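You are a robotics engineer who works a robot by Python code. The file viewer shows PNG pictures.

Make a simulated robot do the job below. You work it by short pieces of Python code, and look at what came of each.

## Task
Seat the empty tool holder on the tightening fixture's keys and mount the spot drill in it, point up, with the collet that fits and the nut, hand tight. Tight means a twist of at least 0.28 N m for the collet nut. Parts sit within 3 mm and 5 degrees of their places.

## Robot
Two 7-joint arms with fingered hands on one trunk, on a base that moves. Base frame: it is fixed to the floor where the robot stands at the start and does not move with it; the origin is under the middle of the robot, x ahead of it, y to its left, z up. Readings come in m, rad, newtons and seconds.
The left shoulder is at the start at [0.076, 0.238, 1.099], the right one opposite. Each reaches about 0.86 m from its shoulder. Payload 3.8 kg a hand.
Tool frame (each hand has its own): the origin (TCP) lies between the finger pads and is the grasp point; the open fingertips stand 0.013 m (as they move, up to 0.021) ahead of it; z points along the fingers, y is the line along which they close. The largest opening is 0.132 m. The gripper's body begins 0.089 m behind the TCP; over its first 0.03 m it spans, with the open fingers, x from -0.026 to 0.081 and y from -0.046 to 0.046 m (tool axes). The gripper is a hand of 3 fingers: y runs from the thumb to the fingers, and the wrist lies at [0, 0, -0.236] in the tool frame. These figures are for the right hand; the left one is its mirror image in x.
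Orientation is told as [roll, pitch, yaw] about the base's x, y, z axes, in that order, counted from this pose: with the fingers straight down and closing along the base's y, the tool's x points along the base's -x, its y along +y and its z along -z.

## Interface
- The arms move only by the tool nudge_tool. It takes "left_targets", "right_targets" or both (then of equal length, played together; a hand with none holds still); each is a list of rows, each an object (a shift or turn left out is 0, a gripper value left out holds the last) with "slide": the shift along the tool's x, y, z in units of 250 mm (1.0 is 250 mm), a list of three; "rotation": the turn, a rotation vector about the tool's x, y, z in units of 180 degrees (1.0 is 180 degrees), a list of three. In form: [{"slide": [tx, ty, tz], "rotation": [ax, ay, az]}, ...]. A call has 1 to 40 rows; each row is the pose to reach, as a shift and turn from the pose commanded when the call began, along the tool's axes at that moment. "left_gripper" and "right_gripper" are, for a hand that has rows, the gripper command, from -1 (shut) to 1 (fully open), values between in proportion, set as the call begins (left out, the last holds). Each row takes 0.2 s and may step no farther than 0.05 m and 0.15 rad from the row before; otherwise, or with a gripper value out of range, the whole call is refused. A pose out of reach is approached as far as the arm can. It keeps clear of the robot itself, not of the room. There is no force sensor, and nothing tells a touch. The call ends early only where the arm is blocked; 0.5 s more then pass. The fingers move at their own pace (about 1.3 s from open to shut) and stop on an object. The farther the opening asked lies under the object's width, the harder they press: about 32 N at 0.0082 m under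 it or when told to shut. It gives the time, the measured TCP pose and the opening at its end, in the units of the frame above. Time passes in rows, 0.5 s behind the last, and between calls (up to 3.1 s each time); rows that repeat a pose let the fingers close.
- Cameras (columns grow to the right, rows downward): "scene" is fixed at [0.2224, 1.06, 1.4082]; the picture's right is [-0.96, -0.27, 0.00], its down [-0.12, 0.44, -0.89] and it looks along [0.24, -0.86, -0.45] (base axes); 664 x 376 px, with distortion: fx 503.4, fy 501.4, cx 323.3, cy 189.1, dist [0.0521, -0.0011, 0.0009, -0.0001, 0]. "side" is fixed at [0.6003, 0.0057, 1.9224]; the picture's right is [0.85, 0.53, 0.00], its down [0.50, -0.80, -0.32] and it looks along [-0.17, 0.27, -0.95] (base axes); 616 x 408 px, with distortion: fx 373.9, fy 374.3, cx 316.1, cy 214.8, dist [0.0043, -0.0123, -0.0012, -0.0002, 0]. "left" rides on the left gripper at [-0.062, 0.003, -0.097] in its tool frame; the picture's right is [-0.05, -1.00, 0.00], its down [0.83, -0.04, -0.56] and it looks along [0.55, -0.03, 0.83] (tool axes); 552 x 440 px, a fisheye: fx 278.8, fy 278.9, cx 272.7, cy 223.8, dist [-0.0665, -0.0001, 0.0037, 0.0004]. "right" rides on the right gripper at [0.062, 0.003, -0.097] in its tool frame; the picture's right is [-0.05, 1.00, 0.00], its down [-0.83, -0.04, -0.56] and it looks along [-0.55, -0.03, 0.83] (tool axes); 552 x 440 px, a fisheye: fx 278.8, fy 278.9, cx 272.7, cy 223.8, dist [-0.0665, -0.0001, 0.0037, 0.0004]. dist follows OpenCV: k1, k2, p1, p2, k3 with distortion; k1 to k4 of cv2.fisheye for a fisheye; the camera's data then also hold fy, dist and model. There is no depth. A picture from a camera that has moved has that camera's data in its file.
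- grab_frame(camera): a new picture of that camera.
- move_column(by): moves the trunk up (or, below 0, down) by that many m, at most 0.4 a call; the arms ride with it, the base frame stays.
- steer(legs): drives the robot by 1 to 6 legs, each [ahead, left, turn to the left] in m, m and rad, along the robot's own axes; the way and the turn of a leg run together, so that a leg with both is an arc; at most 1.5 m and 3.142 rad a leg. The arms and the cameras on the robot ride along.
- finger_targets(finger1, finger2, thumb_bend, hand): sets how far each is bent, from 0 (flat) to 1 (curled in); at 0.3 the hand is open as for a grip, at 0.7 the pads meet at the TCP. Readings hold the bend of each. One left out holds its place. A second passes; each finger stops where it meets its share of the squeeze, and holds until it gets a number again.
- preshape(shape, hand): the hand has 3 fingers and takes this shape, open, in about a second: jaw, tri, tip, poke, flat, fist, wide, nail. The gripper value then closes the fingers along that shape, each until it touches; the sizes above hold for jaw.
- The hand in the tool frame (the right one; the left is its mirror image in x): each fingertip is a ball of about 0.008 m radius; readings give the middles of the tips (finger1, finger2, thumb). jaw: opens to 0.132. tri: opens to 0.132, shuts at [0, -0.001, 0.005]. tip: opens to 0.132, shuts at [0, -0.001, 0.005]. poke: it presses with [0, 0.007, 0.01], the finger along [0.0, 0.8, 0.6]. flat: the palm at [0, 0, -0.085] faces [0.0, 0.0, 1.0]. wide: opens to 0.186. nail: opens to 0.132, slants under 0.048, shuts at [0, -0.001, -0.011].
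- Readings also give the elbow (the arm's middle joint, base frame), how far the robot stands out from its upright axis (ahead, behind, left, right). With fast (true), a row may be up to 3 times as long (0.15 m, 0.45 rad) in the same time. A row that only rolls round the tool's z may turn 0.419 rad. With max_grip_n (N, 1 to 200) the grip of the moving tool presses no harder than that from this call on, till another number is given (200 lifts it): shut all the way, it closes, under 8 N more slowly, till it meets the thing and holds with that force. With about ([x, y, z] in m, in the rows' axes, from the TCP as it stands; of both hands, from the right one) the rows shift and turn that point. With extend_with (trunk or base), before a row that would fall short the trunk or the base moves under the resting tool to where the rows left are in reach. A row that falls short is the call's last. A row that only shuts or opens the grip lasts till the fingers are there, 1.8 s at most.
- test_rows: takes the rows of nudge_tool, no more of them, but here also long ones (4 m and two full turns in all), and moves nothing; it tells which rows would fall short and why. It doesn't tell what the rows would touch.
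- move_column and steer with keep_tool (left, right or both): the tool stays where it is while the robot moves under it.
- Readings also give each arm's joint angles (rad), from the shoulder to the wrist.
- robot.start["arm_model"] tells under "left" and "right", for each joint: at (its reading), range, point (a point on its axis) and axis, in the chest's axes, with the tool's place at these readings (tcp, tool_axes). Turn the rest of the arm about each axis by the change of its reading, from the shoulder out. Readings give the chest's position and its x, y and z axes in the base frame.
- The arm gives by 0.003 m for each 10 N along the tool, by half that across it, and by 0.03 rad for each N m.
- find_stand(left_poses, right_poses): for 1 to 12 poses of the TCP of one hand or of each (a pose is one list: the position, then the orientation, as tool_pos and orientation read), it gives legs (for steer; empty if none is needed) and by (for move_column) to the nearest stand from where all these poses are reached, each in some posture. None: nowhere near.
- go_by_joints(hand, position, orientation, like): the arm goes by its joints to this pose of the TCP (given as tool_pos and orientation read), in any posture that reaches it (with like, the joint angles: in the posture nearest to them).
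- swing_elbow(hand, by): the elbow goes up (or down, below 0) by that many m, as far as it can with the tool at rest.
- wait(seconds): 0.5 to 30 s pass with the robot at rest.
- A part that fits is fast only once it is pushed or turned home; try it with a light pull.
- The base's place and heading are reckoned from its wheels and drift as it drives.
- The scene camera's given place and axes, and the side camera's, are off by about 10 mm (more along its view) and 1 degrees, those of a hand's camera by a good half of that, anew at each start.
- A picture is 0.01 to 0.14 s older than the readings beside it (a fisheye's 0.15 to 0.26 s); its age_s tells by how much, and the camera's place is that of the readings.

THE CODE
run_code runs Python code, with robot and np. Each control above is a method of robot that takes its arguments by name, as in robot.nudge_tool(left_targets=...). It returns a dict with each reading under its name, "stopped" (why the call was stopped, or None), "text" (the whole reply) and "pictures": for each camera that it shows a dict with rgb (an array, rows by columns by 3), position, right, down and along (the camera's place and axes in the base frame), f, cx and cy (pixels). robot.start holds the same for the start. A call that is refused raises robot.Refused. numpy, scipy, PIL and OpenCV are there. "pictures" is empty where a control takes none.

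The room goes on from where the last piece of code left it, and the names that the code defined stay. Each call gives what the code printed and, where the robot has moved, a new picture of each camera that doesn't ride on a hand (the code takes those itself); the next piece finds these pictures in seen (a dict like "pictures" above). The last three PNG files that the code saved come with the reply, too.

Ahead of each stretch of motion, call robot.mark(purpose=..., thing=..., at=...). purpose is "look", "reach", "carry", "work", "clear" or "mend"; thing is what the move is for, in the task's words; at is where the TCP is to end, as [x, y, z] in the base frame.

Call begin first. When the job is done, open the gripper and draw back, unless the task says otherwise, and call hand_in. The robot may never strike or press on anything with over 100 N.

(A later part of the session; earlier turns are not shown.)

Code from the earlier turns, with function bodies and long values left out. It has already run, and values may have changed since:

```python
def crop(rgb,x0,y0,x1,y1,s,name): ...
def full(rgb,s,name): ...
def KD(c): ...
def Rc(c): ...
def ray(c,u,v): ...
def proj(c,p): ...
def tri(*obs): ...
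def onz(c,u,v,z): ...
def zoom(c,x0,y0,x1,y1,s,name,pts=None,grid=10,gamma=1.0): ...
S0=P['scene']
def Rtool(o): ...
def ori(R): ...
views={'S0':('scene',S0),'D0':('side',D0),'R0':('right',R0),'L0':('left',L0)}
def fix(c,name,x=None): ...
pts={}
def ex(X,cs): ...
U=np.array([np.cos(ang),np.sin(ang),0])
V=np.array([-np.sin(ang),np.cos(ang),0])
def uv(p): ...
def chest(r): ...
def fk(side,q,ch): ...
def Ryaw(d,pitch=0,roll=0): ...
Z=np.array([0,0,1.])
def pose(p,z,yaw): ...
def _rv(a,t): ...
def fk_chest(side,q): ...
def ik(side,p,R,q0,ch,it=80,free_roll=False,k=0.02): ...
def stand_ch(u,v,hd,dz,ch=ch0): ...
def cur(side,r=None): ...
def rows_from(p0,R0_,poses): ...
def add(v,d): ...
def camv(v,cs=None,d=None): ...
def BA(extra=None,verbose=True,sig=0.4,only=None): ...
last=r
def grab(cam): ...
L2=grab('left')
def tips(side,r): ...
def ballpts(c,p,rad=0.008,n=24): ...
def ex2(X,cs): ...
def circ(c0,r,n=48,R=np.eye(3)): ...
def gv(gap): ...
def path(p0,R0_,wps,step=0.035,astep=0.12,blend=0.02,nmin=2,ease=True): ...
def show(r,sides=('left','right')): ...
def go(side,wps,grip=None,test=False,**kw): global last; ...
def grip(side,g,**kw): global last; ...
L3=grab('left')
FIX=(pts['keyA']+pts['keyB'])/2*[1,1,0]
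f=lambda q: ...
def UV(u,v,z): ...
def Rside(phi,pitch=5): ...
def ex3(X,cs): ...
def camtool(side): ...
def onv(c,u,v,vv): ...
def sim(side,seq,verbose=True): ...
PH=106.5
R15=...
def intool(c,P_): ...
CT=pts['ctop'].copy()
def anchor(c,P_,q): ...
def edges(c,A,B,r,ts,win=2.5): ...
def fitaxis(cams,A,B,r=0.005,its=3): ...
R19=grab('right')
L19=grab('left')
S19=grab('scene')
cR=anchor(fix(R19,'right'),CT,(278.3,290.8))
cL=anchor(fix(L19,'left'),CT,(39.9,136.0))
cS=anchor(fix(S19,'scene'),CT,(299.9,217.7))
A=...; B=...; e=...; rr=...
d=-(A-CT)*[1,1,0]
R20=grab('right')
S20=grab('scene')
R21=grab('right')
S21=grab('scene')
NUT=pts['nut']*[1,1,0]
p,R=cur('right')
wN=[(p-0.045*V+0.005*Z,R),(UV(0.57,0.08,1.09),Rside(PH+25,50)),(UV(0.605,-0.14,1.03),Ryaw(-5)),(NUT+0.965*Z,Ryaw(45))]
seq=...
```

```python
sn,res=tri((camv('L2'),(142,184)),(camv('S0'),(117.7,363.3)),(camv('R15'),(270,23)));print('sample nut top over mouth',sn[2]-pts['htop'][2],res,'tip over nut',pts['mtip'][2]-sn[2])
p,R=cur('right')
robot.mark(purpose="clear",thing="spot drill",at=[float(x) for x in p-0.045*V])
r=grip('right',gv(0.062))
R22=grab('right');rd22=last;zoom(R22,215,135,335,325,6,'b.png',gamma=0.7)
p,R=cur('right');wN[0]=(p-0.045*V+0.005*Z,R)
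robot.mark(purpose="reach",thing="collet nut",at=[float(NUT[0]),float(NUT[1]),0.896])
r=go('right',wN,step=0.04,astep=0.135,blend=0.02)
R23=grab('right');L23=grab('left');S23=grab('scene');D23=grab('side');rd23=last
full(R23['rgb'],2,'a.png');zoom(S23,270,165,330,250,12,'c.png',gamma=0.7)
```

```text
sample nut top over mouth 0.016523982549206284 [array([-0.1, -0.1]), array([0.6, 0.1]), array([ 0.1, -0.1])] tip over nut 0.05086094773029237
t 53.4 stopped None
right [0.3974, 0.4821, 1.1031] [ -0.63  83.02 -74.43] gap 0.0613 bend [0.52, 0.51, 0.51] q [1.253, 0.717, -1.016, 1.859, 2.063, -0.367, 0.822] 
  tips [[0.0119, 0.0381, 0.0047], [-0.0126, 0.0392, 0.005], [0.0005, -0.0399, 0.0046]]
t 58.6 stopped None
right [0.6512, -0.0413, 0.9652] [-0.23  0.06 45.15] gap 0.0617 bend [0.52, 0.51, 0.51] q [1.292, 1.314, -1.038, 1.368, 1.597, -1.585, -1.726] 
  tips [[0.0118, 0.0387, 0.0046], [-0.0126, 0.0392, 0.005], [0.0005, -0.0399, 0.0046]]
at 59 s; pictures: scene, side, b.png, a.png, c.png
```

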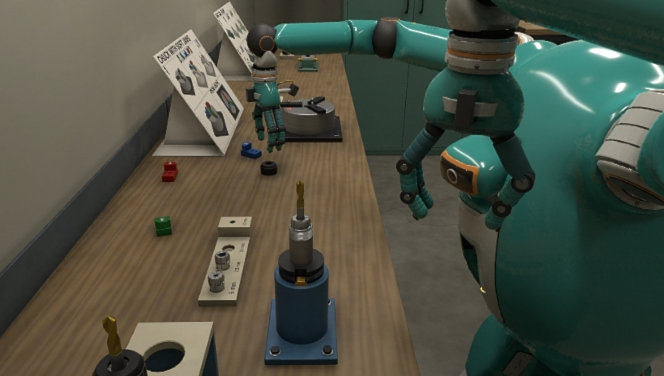

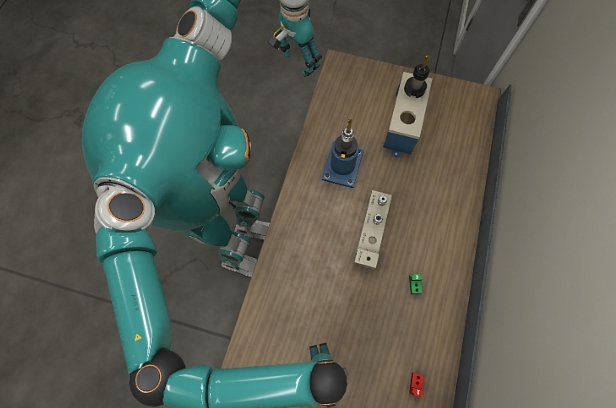

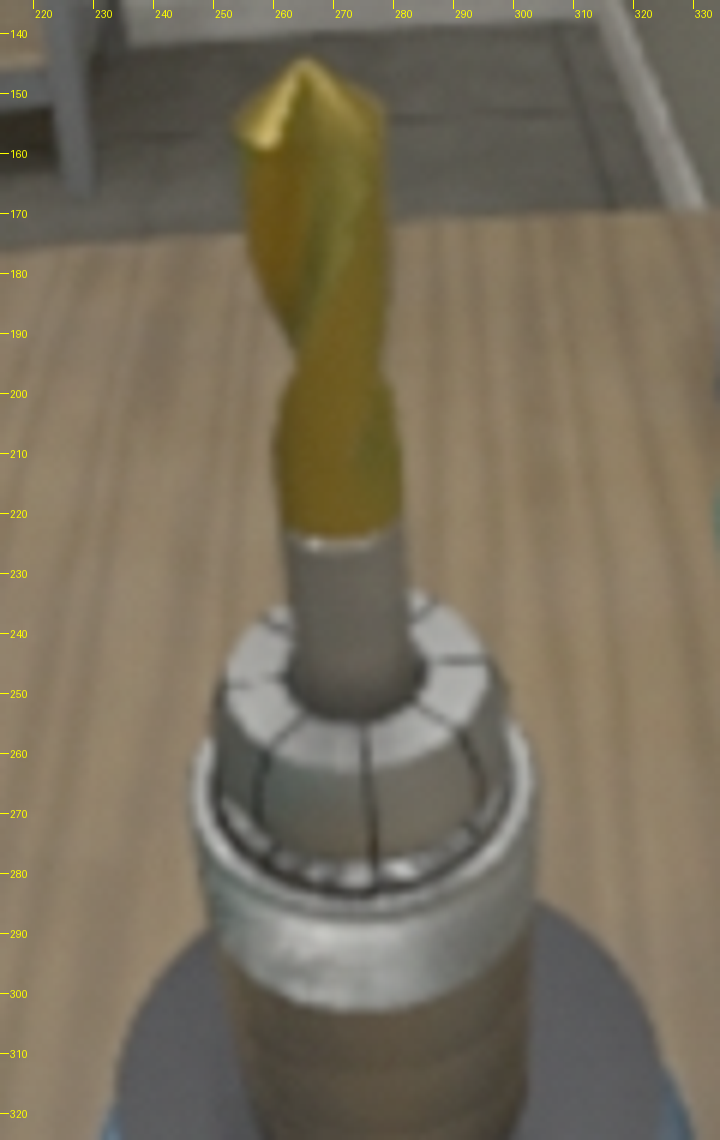

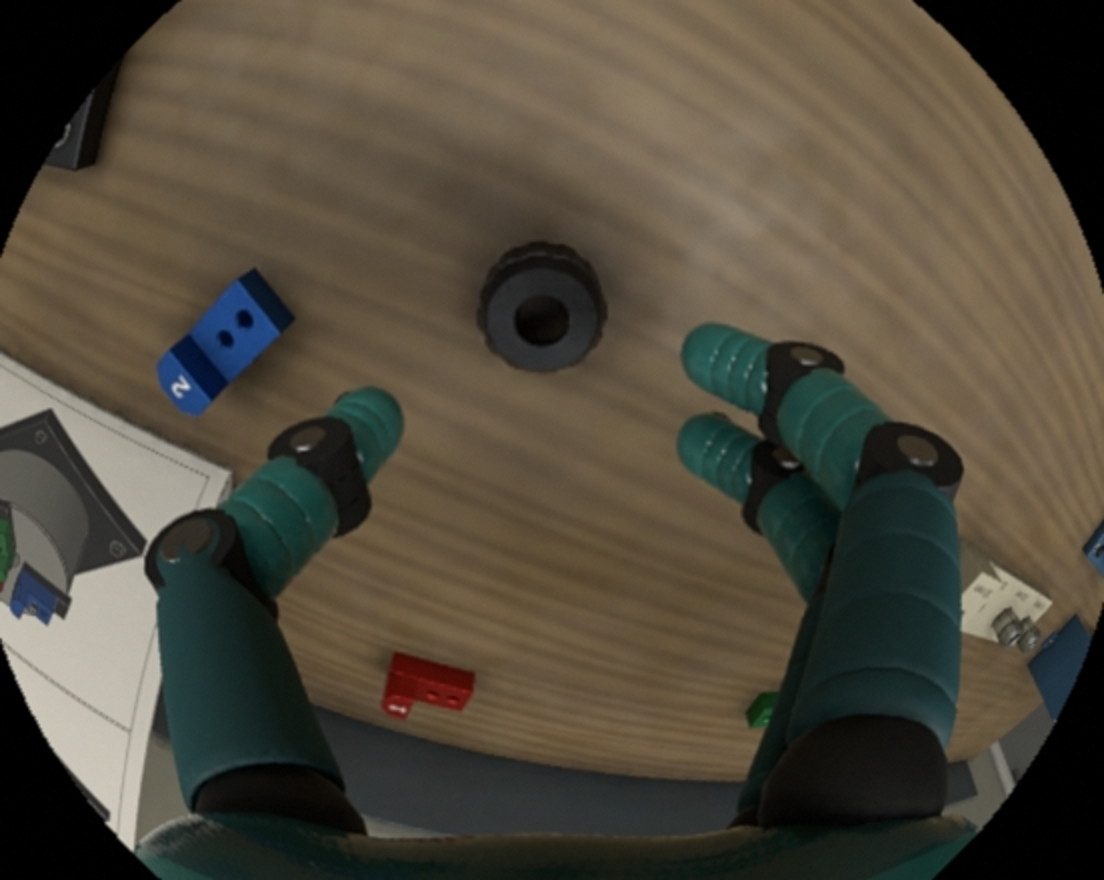

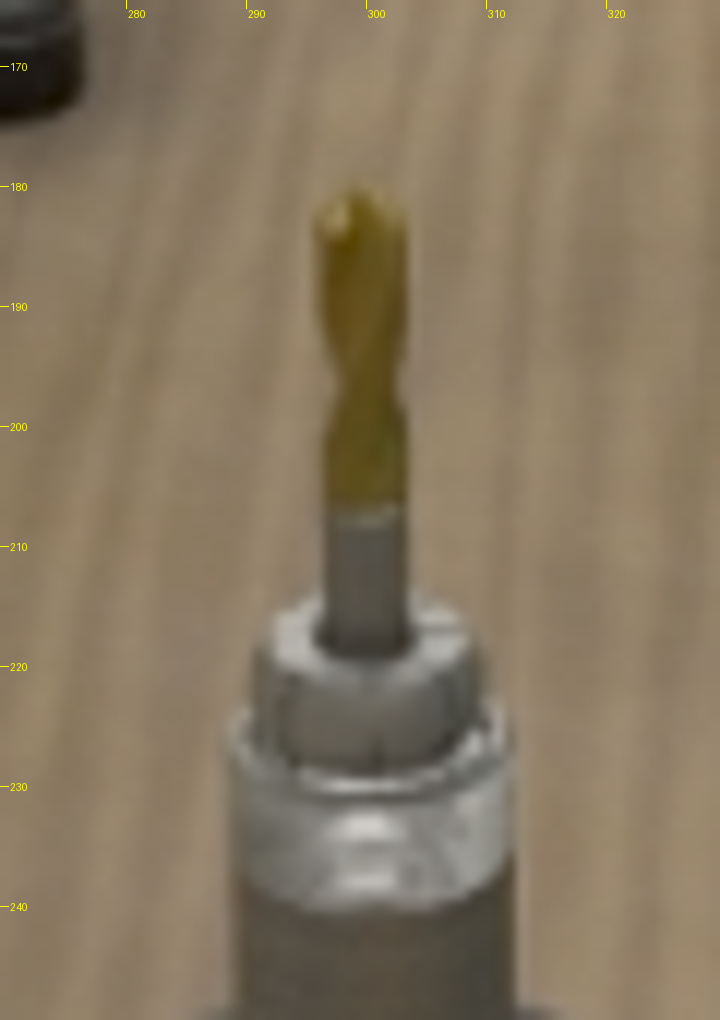

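```python
views['R23']=('right',R23)
zoom(R23,225,110,320,200,10,'b.png',gamma=0.45)
add('R23',{'nut':(271,159.9)})
BA(ex3,only=['nut'])
ct=camtool('right');c=camv('R23');p,R=cur('right')
nt=0.6*intool(c,pts['nut'])+0.4*R.T@(pts['nut']-p);print(intool(c,pts['nut']),R.T@(pts['nut']-p))
zn=pts['nut'][2]
zoom(R23,225,110,320,200,10,'b.png',gamma=0.45,pts=proj(c,np.vstack([circ(pts['nut'],0.0085,24),circ(pts['nut'],0.018),circ(pts['nut']-0.006*Z,0.021),circ(pts['nut']-0.024*Z,0.021)])))
zoom(S0,253,153,285,183,24,'c.png',gamma=0.45,pts=proj(camv('S0'),np.vstack([circ(pts['nut'],0.018,24),circ(pts['nut']-0.006*Z,0.021,24),circ(pts['nut']-0.024*Z,0.021,24)])))
```

```text
nut [ 0.6519 -0.0404  0.9033] [0.7 0.7 1.1] {'S0': (0.0, -0.3), 'D0': (0.3, -0.1), 'R0': (-0.1, -0.0), 'R9': (-0.0, -0.1), 'R23': (0.0, -0.0)}
scene [ 0.0128 -0.0038  0.0226  0.0119  0.0114 -0.0064] [0.001  0.0011 0.0013 0.0014 0.0012 0.0019]
side [ 0.0032  0.0022  0.001   0.0014 -0.0008  0.0007] [0.004  0.0046 0.0019 0.0042 0.0038 0.0017]
left [ 0.007   0.0021 -0.0033 -0.0022  0.0003  0.0002] [0.0006 0.0006 0.0007 0.0018 0.0015 0.0014]
right [ 0.0011  0.0043 -0.0023  0.0053 -0.0012  0.0095] [0.0004 0.0005 0.0007 0.0017 0.0014 0.0017]
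R0 [ 0.0004  0.0027  0.0008  0.0049  0.0003 -0.0035]
L0 [ 0.0009  0.0015 -0.0001  0.0007  0.0021  0.0001]
R1 [-0.      0.0003  0.0004  0.0004 -0.0006  0.0002]
L1 [ 0.0002 -0.0002 -0.0002  0.0008  0.0006  0.0005]
L2 [ 0.0004 -0.0004  0.0003  0.0011 -0.0009 -0.0011]
L3 [-0.0007  0.0012 -0.0007 -0.0028 -0.0002  0.0003]
L5 [-0.0005  0.0001  0.0003 -0.0003 -0.0015 -0.0004]
L6 [-0.0001 -0.0004  0.0001  0.0009 -0.0006  0.0013]
R9 [ 0.     -0.0002  0.0004  0.0006  0.0003  0.0003]
L8 [ 0.0006  0.0005 -0.0002 -0.0006  0.0012 -0.0017]
R8 [-0.0002 -0.0003 -0.      0.001  -0.0005 -0.0002]
R10 [ 0.0006  0.001  -0.0013 -0.0011  0.0004  0.0002]
R12 [-0.0004 -0.      0.0004 -0.0002 -0.0007  0.0003]
R15 [ 0.0003 -0.001   0.0001 -0.0026 -0.0003 -0.0013]
L15 [ 0.0003 -0.0004  0.0002  0.0002  0.0012  0.001 ]
R14 [ 0.0009 -0.      0.0002 -0.0004  0.0009  0.0002]
R16 [-0.001   0.0012 -0.0003  0.0017  0.0004  0.0012]
R23 [ 0.     -0.0002 -0.      0.0003  0.      0.    ]
[0.     0.0002 0.0615] [-0.0012  0.0004  0.0619]
at 59 s; pictures: b.png, c.png
```

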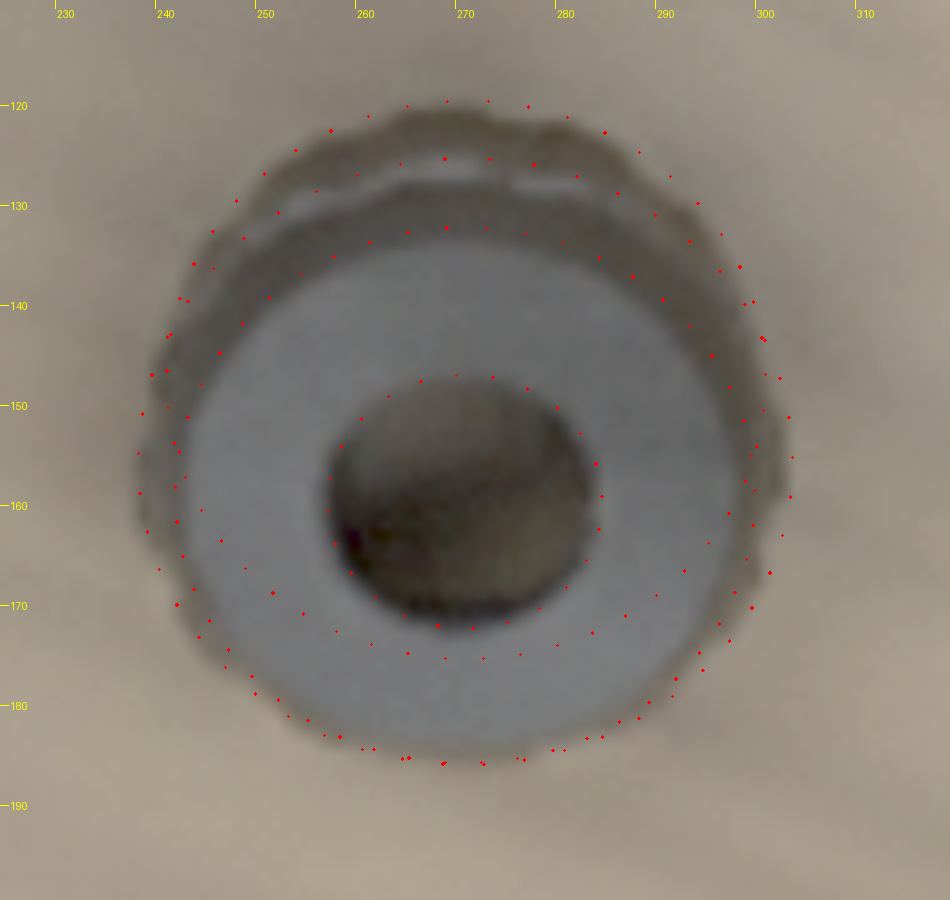

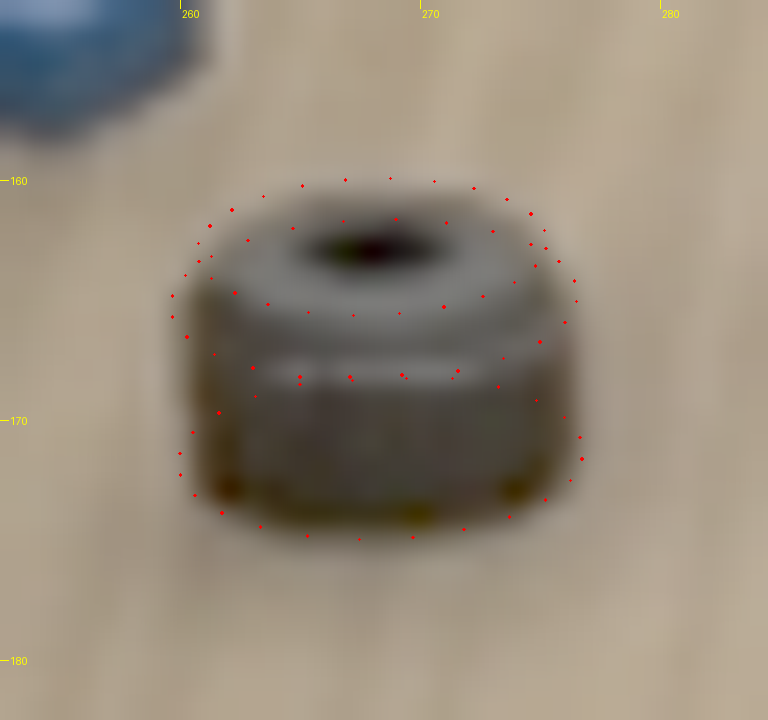

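```python
tgt=p+R@nt-Ryaw(45)@np.array([0,0.001,0])-0.0077*Z
r=go('right',[(tgt,Ryaw(45))],step=0.018)
R24=grab('right');zoom(R24,160,130,380,290,5,'a.png',gamma=0.5)
r=grip('right',-1,max_grip_n=25)
R25=grab('right');rd25=last;zoom(R25,160,130,380,290,5,'b.png',gamma=0.5)
```

```text
t 60.2 stopped None
right [0.6533, -0.0411, 0.8963] [-0.11  0.06 45.15] gap 0.0617 bend [0.52, 0.51, 0.51] q [1.199, 1.262, -1.091, 1.342, 1.56, -1.445, -1.731] 
  tips [[0.0118, 0.0387, 0.0046], [-0.0126, 0.0392, 0.005], [0.0005, -0.0399, 0.0046]]
t 62.7 stopped None
right [0.6533, -0.041, 0.8964] [-0.11  0.06 45.15] gap 0.0001 bend [0.7, 0.71, 0.7] q [1.199, 1.262, -1.091, 1.342, 1.56, -1.445, -1.731] 
  tips [[0.0125, 0.0072, 0.0049], [-0.0115, 0.0037, 0.0068], [0.0007, -0.0058, 0.0043]]
at 63 s; pictures: scene, side, a.png, b.png
```

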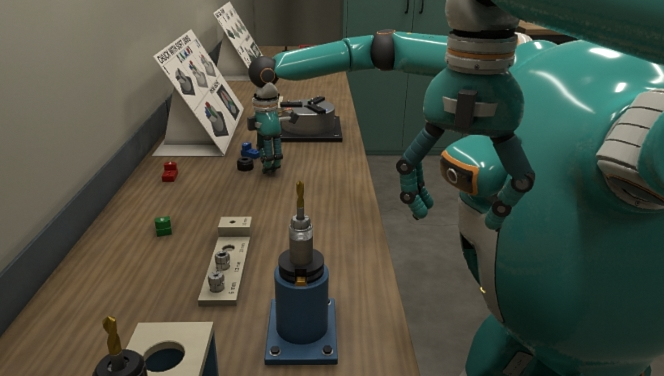

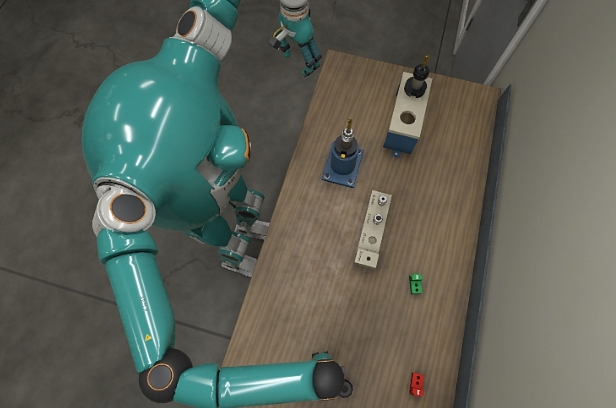

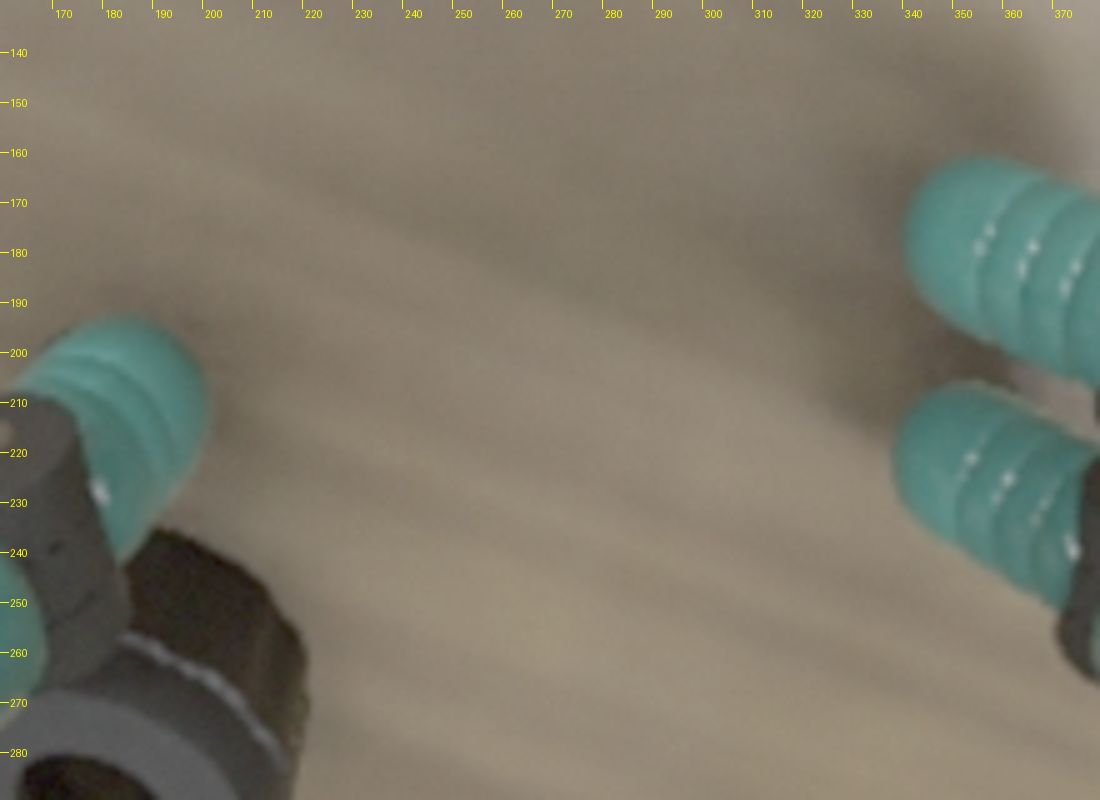

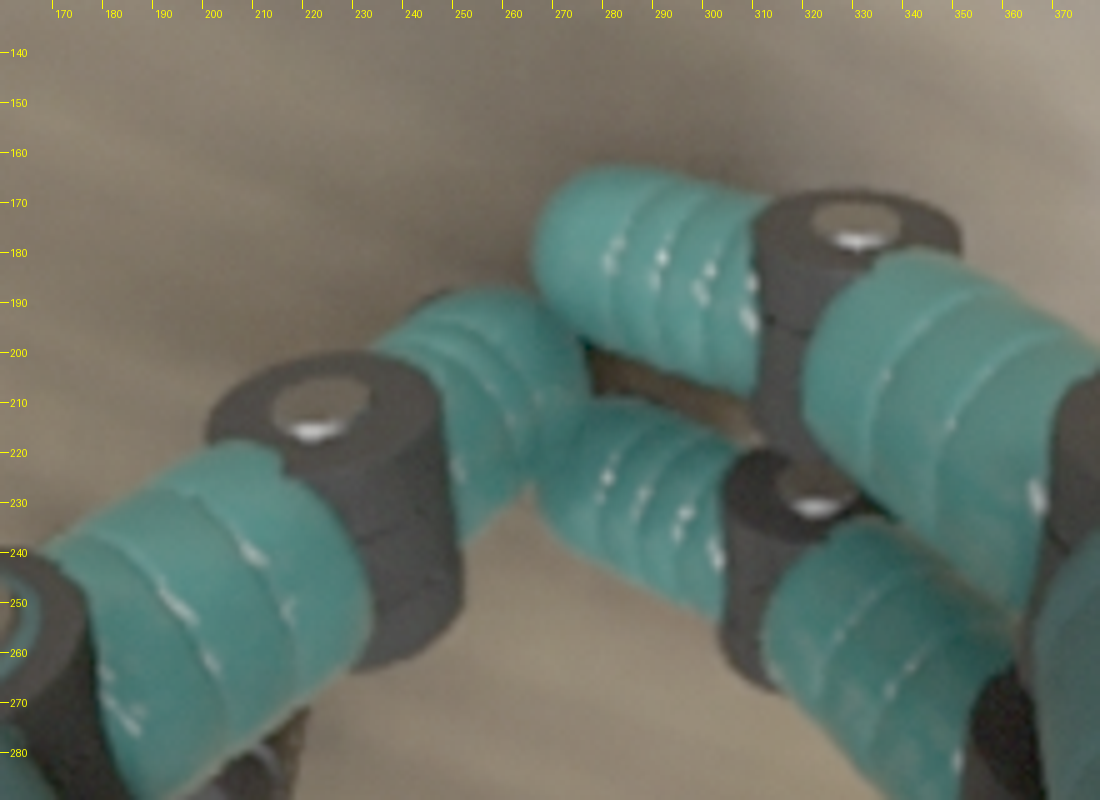

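```python
R26=grab('right');S26=grab('scene');D26=grab('side')
full(R24['rgb'],2,'a.png');zoom(S26,220,120,310,190,12,'b.png',gamma=0.6);zoom(D26,300,345,380,408,12,'c.png',gamma=0.6)
```

```text
at 63 s; pictures: a.png, b.png, c.png
```

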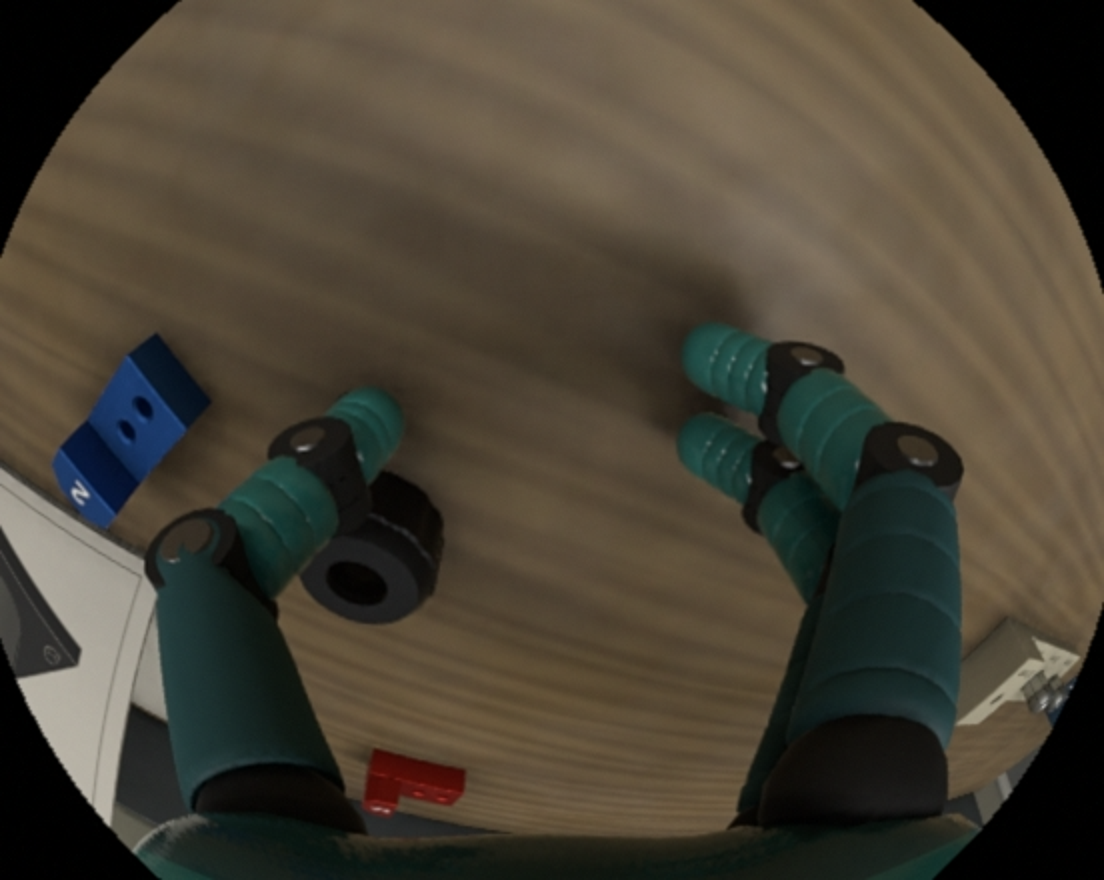

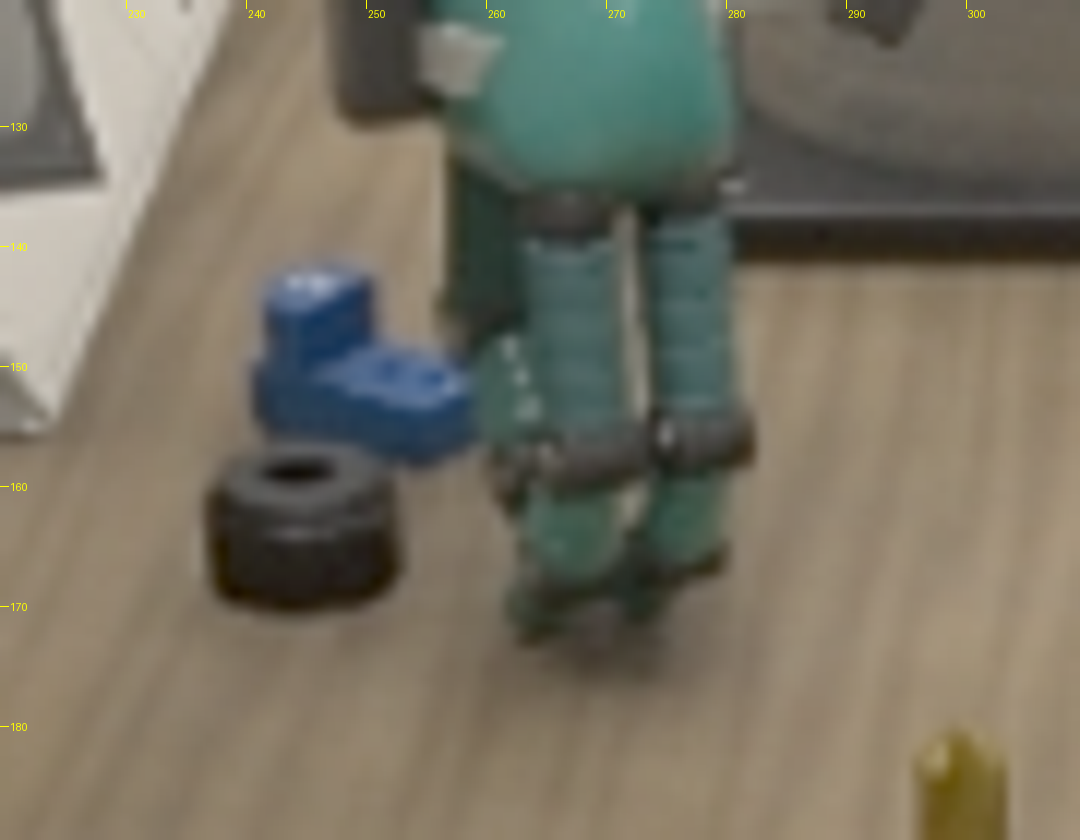

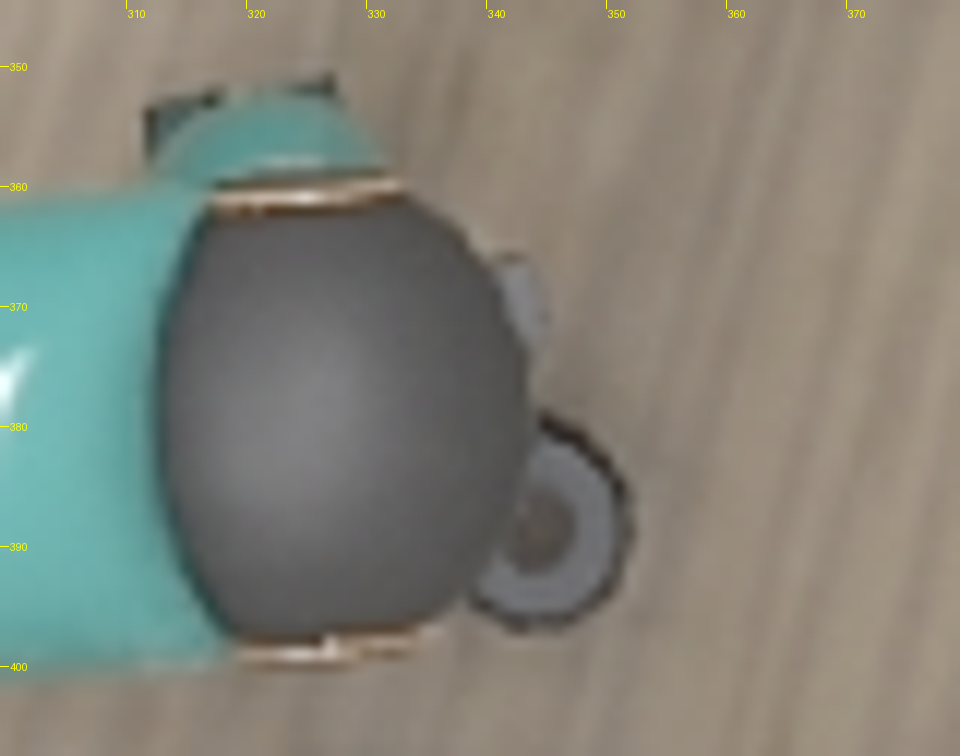

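```python
c24=fix(R24,'right');cS=camv('S0');cD=camv('D0');c23=camv('R23')
N2,res=tri((c24,(178,291.5)),(cS,(244.3,158.6)),(cD,(344.5,388.3)));print(N2,uv(N2),res,'moved',uv(N2-pts['nut']))
print(onz(c24,178,291.5,0.9033),onz(cS,244.3,158.6,0.9033),onz(cD,344.5,388.3,0.9033))
for q in[(127.5,134.5),(147.5,159),(110,197)]: print('blue',uv(onz(c23,*q,0.879)))
print('card',uv(onz(c23,116,236,0.879)),uv(onz(cS,223.5,155.5,0.879)),uv(onz(cS,243.5,108,0.879)))
zoom(R24,135,225,235,320,9,'a.png',gamma=0.5,pts=proj(c24,circ(onz(c24,178,291.5,0.9033),0.0085,24)))
```

```text
[ 0.7192 -0.0478  0.903 ] [ 0.676  -0.2501  0.903 ] [array([-0.5,  0.3]), array([-0.2,  0.1]), array([-0.2, -0.1])] moved [ 0.0624 -0.0263 -0.0003]
[ 0.7184 -0.0479  0.9033] [ 0.7187 -0.0478  0.9033] [ 0.7198 -0.0477  0.9033]
blue [ 0.6438 -0.3308  0.879 ]
blue [ 0.6575 -0.3081  0.879 ]
blue [ 0.7056 -0.3368  0.879 ]
card [ 0.7469 -0.3257  0.879 ] [ 0.7422 -0.3285  0.879 ] [ 0.7418 -0.7576  0.879 ]
at 63 s; pictures: a.png
```

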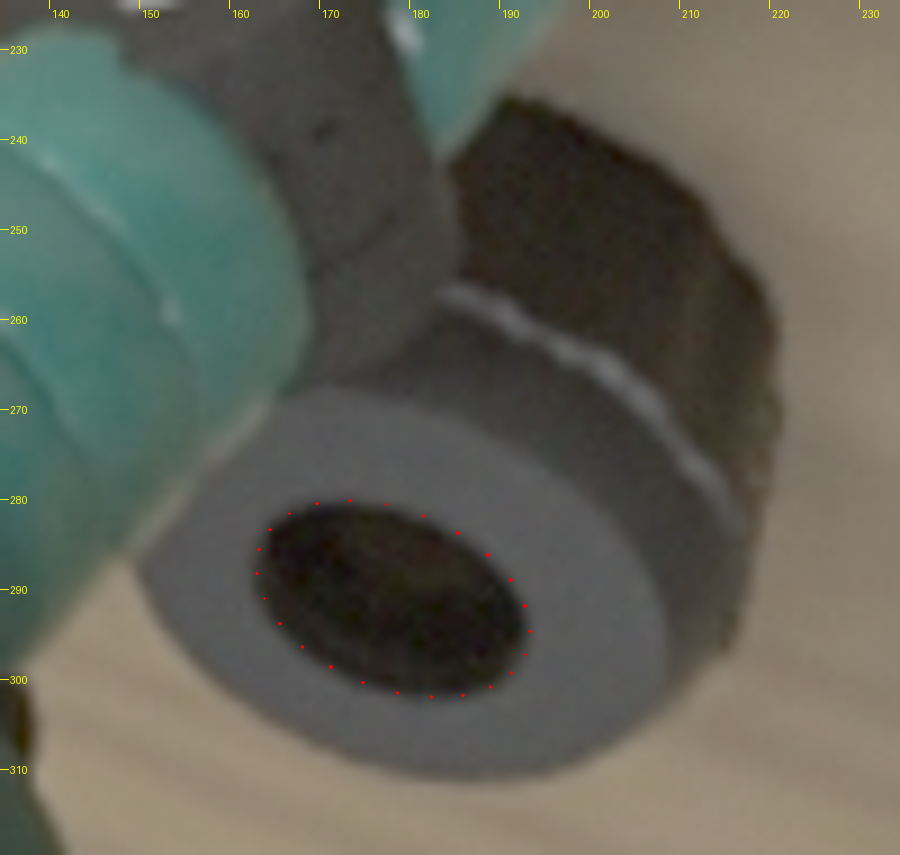

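```python
p,R=cur('right');ct=camtool('right')
n_t=onz(ct,178,291.5,p[2]-0.9033);N2=0.5*(p+R@n_t)+0.5*np.array([0.7187,-0.0478,0.9033]);print(N2)
RN=Ryaw(65);tgt=N2-RN@np.array([0,0.001,0])-0.0075*Z
robot.mark(purpose="mend",thing="collet nut",at=[float(x) for x in tgt])
wps=[(p+0.042*Z,R),(tgt+0.045*Z,RN),(tgt,RN)]
t=go('right',wps,test=True,step=0.02)
if 'fall short' not in t['text']:
    r=go('right',wps,step=0.02,blend=0.012,grip=gv(0.064))
    R27=grab('right');rd27=last;zoom(R27,160,130,380,290,5,'a.png',gamma=0.5,pts=proj(ct,circ(np.array([0,0.001,-0.0075]),0.0085,24)))
```

```text
[ 0.719  -0.0477  0.9033]
10 every row is in reach
right fingertips at the last pose, as now bent (base frame): [[0.709, -0.057, 0.89], [0.721, -0.036, 0.89], [0.724, -0.051, 0.891]]
t 65.1 stopped None
right [0.7196, -0.0493, 0.8954] [ 0.4  -0.11 64.74] gap 0.0641 bend [0.51, 0.51, 0.51] q [1.304, 1.042, -1.079, 0.846, 1.513, -1.497, -2.346] 
  tips [[0.0112, 0.04, 0.0054], [-0.0118, 0.0401, 0.0052], [-0.0005, -0.0408, 0.0037]]
at 65 s; pictures: scene, side, a.png
```

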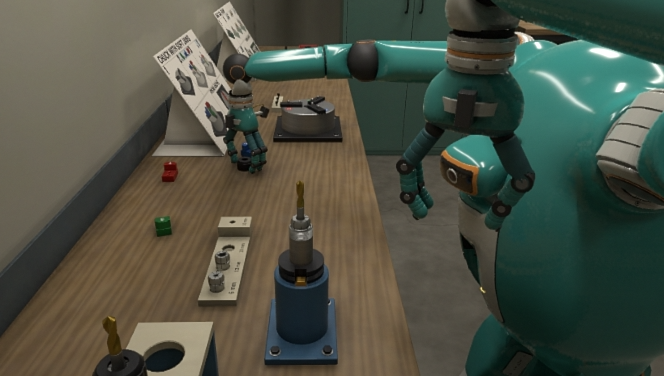

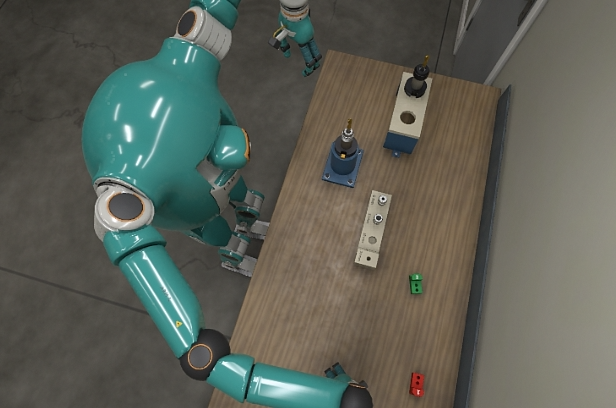

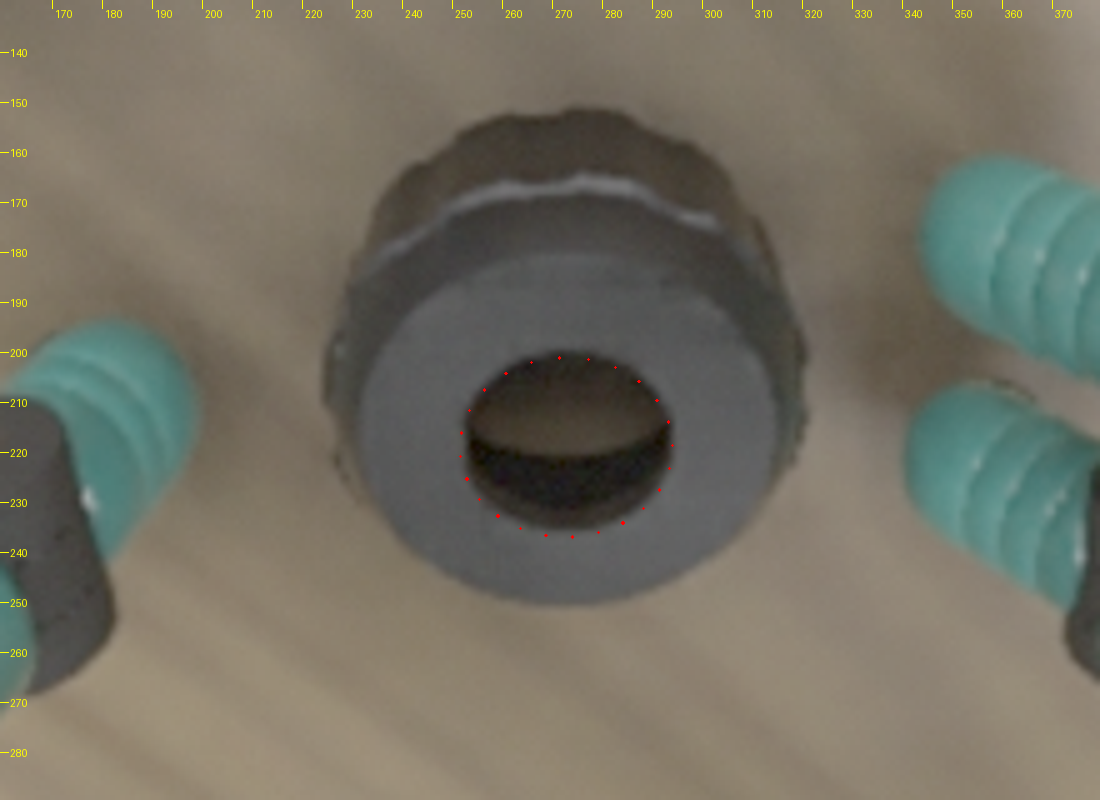

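```python
r=grip('right',-1,max_grip_n=25)
R28=grab('right');rd28=last;zoom(R28,160,130,380,290,5,'a.png',gamma=0.5,pts=proj(ct,circ(np.array([0,0.001,-0.0075]),0.0085,24)))
# drill tip, from the views taken after it was let go
DT,res=tri((anchor(fix(R22,'right'),CT,(273.9,246.8)),(265.3,143.8)),(anchor(fix(S23,'scene'),CT,(299.9,217.6)),(299.2,180.2)));print(DT,uv(DT-pts['mouth'])*1000,res)
zoom(L23,0,110,80,210,10,'b.png',gamma=0.7,pts=proj(anchor(fix(L23,'left'),CT,(39.9,136)),np.array([CT+(DT-CT)*t for t in np.linspace(0,1,12)])))
```

```text
t 66.8 stopped None
right [0.7196, -0.0493, 0.8953] [ 0.4  -0.11 64.74] gap 0.0344 bend [0.6, 0.6, 0.6] q [1.302, 1.042, -1.079, 0.846, 1.513, -1.497, -2.346] 
  tips [[0.0129, 0.0242, 0.0054], [-0.0119, 0.0253, 0.0042], [-0.0003, -0.0261, 0.0029]]
[0.3962 0.4889 1.1302] [ 0.7873  1.1137 67.7556] [array([ 0.5, -0. ]), array([ 0.1, -0. ])]
at 67 s; pictures: scene, side, a.png, b.png
```

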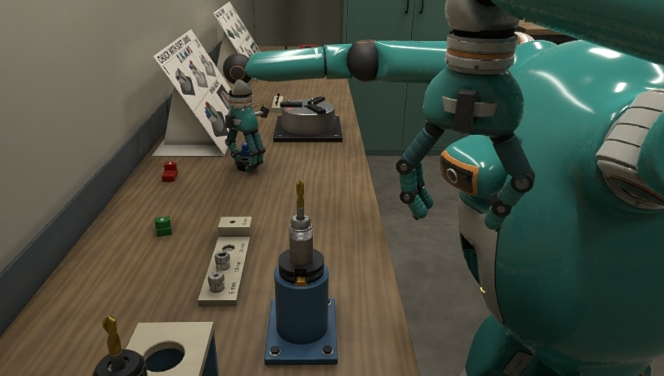

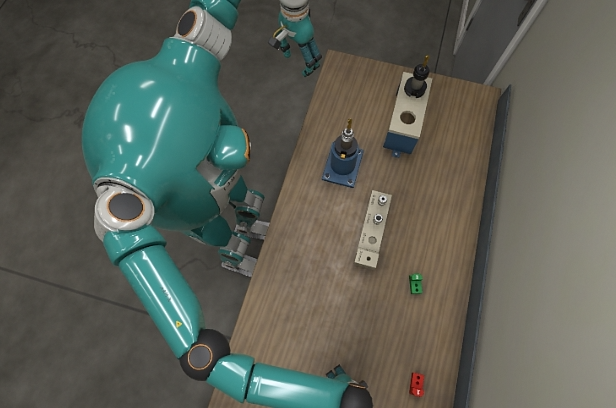

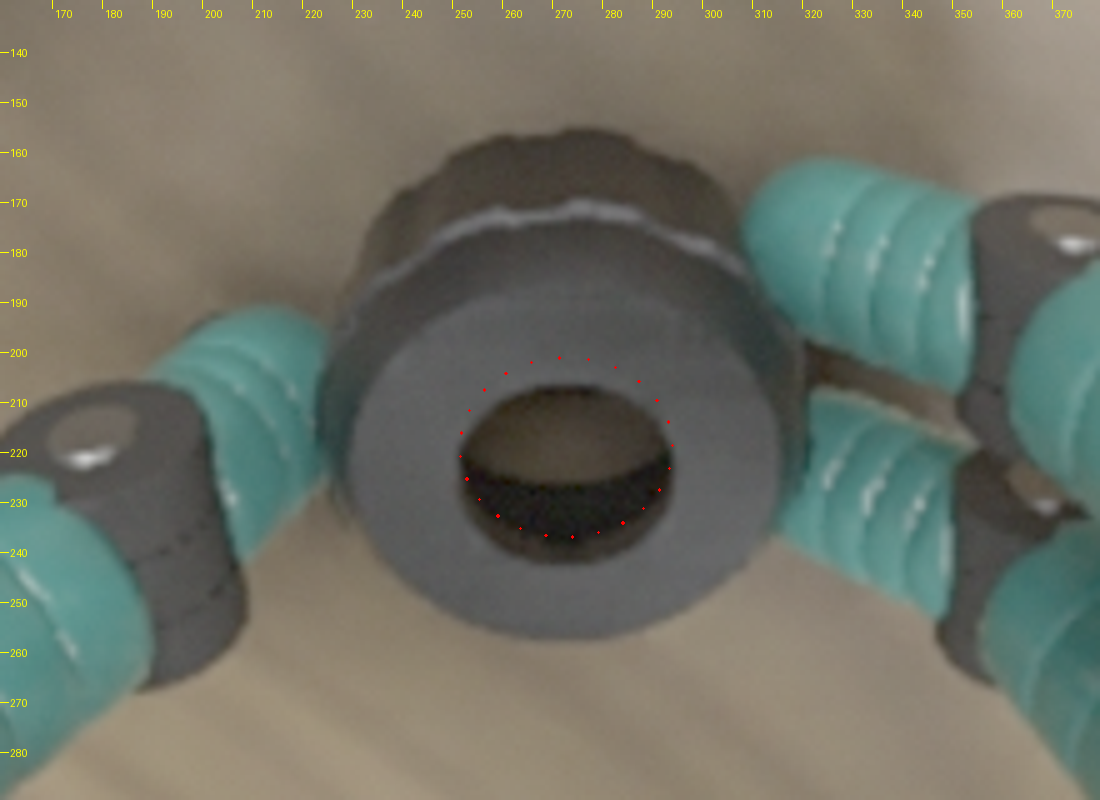

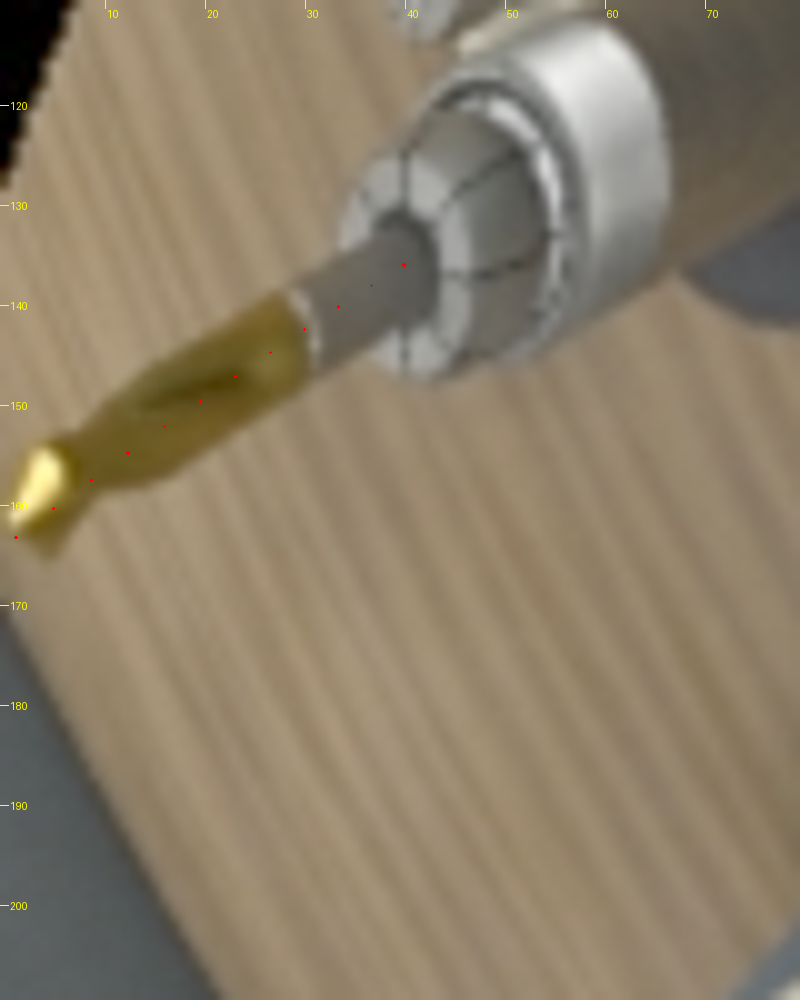

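```python
MOUTH=pts['mouth'].copy();p,R=cur('right');Y0=160;RF=Ryaw(Y0)
offN=onz(ct,272.6,224.3,-0.0105);print(offN)
M0=MOUTH*[1,1,0]-(RF@offN)*[1,1,0]
wps=[(p+0.05*Z,R),(UV(0.60,0.02,1.10),Ryaw(105)),(M0+1.165*Z+0.02*U-0.08*V,Ryaw(150)),(M0+1.163*Z,RF),(M0+1.155*Z,RF)]
t=go('right',wps,test=True,step=0.036,astep=0.13)
robot.mark(purpose="carry",thing="collet nut",at=[float(M0[0]),float(M0[1]),1.073])
if 'fall short' not in t['text']:
    r=go('right',wps,step=0.036,astep=0.13,blend=0.015)
    R29=grab('right');L29=grab('left');S29=grab('scene');D29=grab('side');rd29=last
    zoom(R29,180,60,370,280,5,'a.png',gamma=0.55)
    zoom(S29,260,135,345,245,10,'b.png',gamma=0.6)
    zoom(L29,0,110,80,240,8,'c.png',gamma=0.6)
```

```text
[-0.0002  0.0009 -0.0105]
22 every row is in reach
right fingertips at the last pose, as now bent (base frame): [[0.398, 0.462, 1.148], [0.375, 0.47, 1.148], [0.404, 0.514, 1.149]]
t 71.7 stopped None
right [0.396, 0.4888, 1.1544] [ -0.06   0.17 160.31] gap 0.0339 bend [0.6, 0.6, 0.6] q [2.15, 0.164, -1.166, 0.932, 1.836, -1.803, -2.796] 
  tips [[0.0129, 0.0242, 0.0054], [-0.0119, 0.0253, 0.0042], [-0.0006, -0.0255, 0.0044]]
at 72 s; pictures: scene, side, a.png, b.png, c.png
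```

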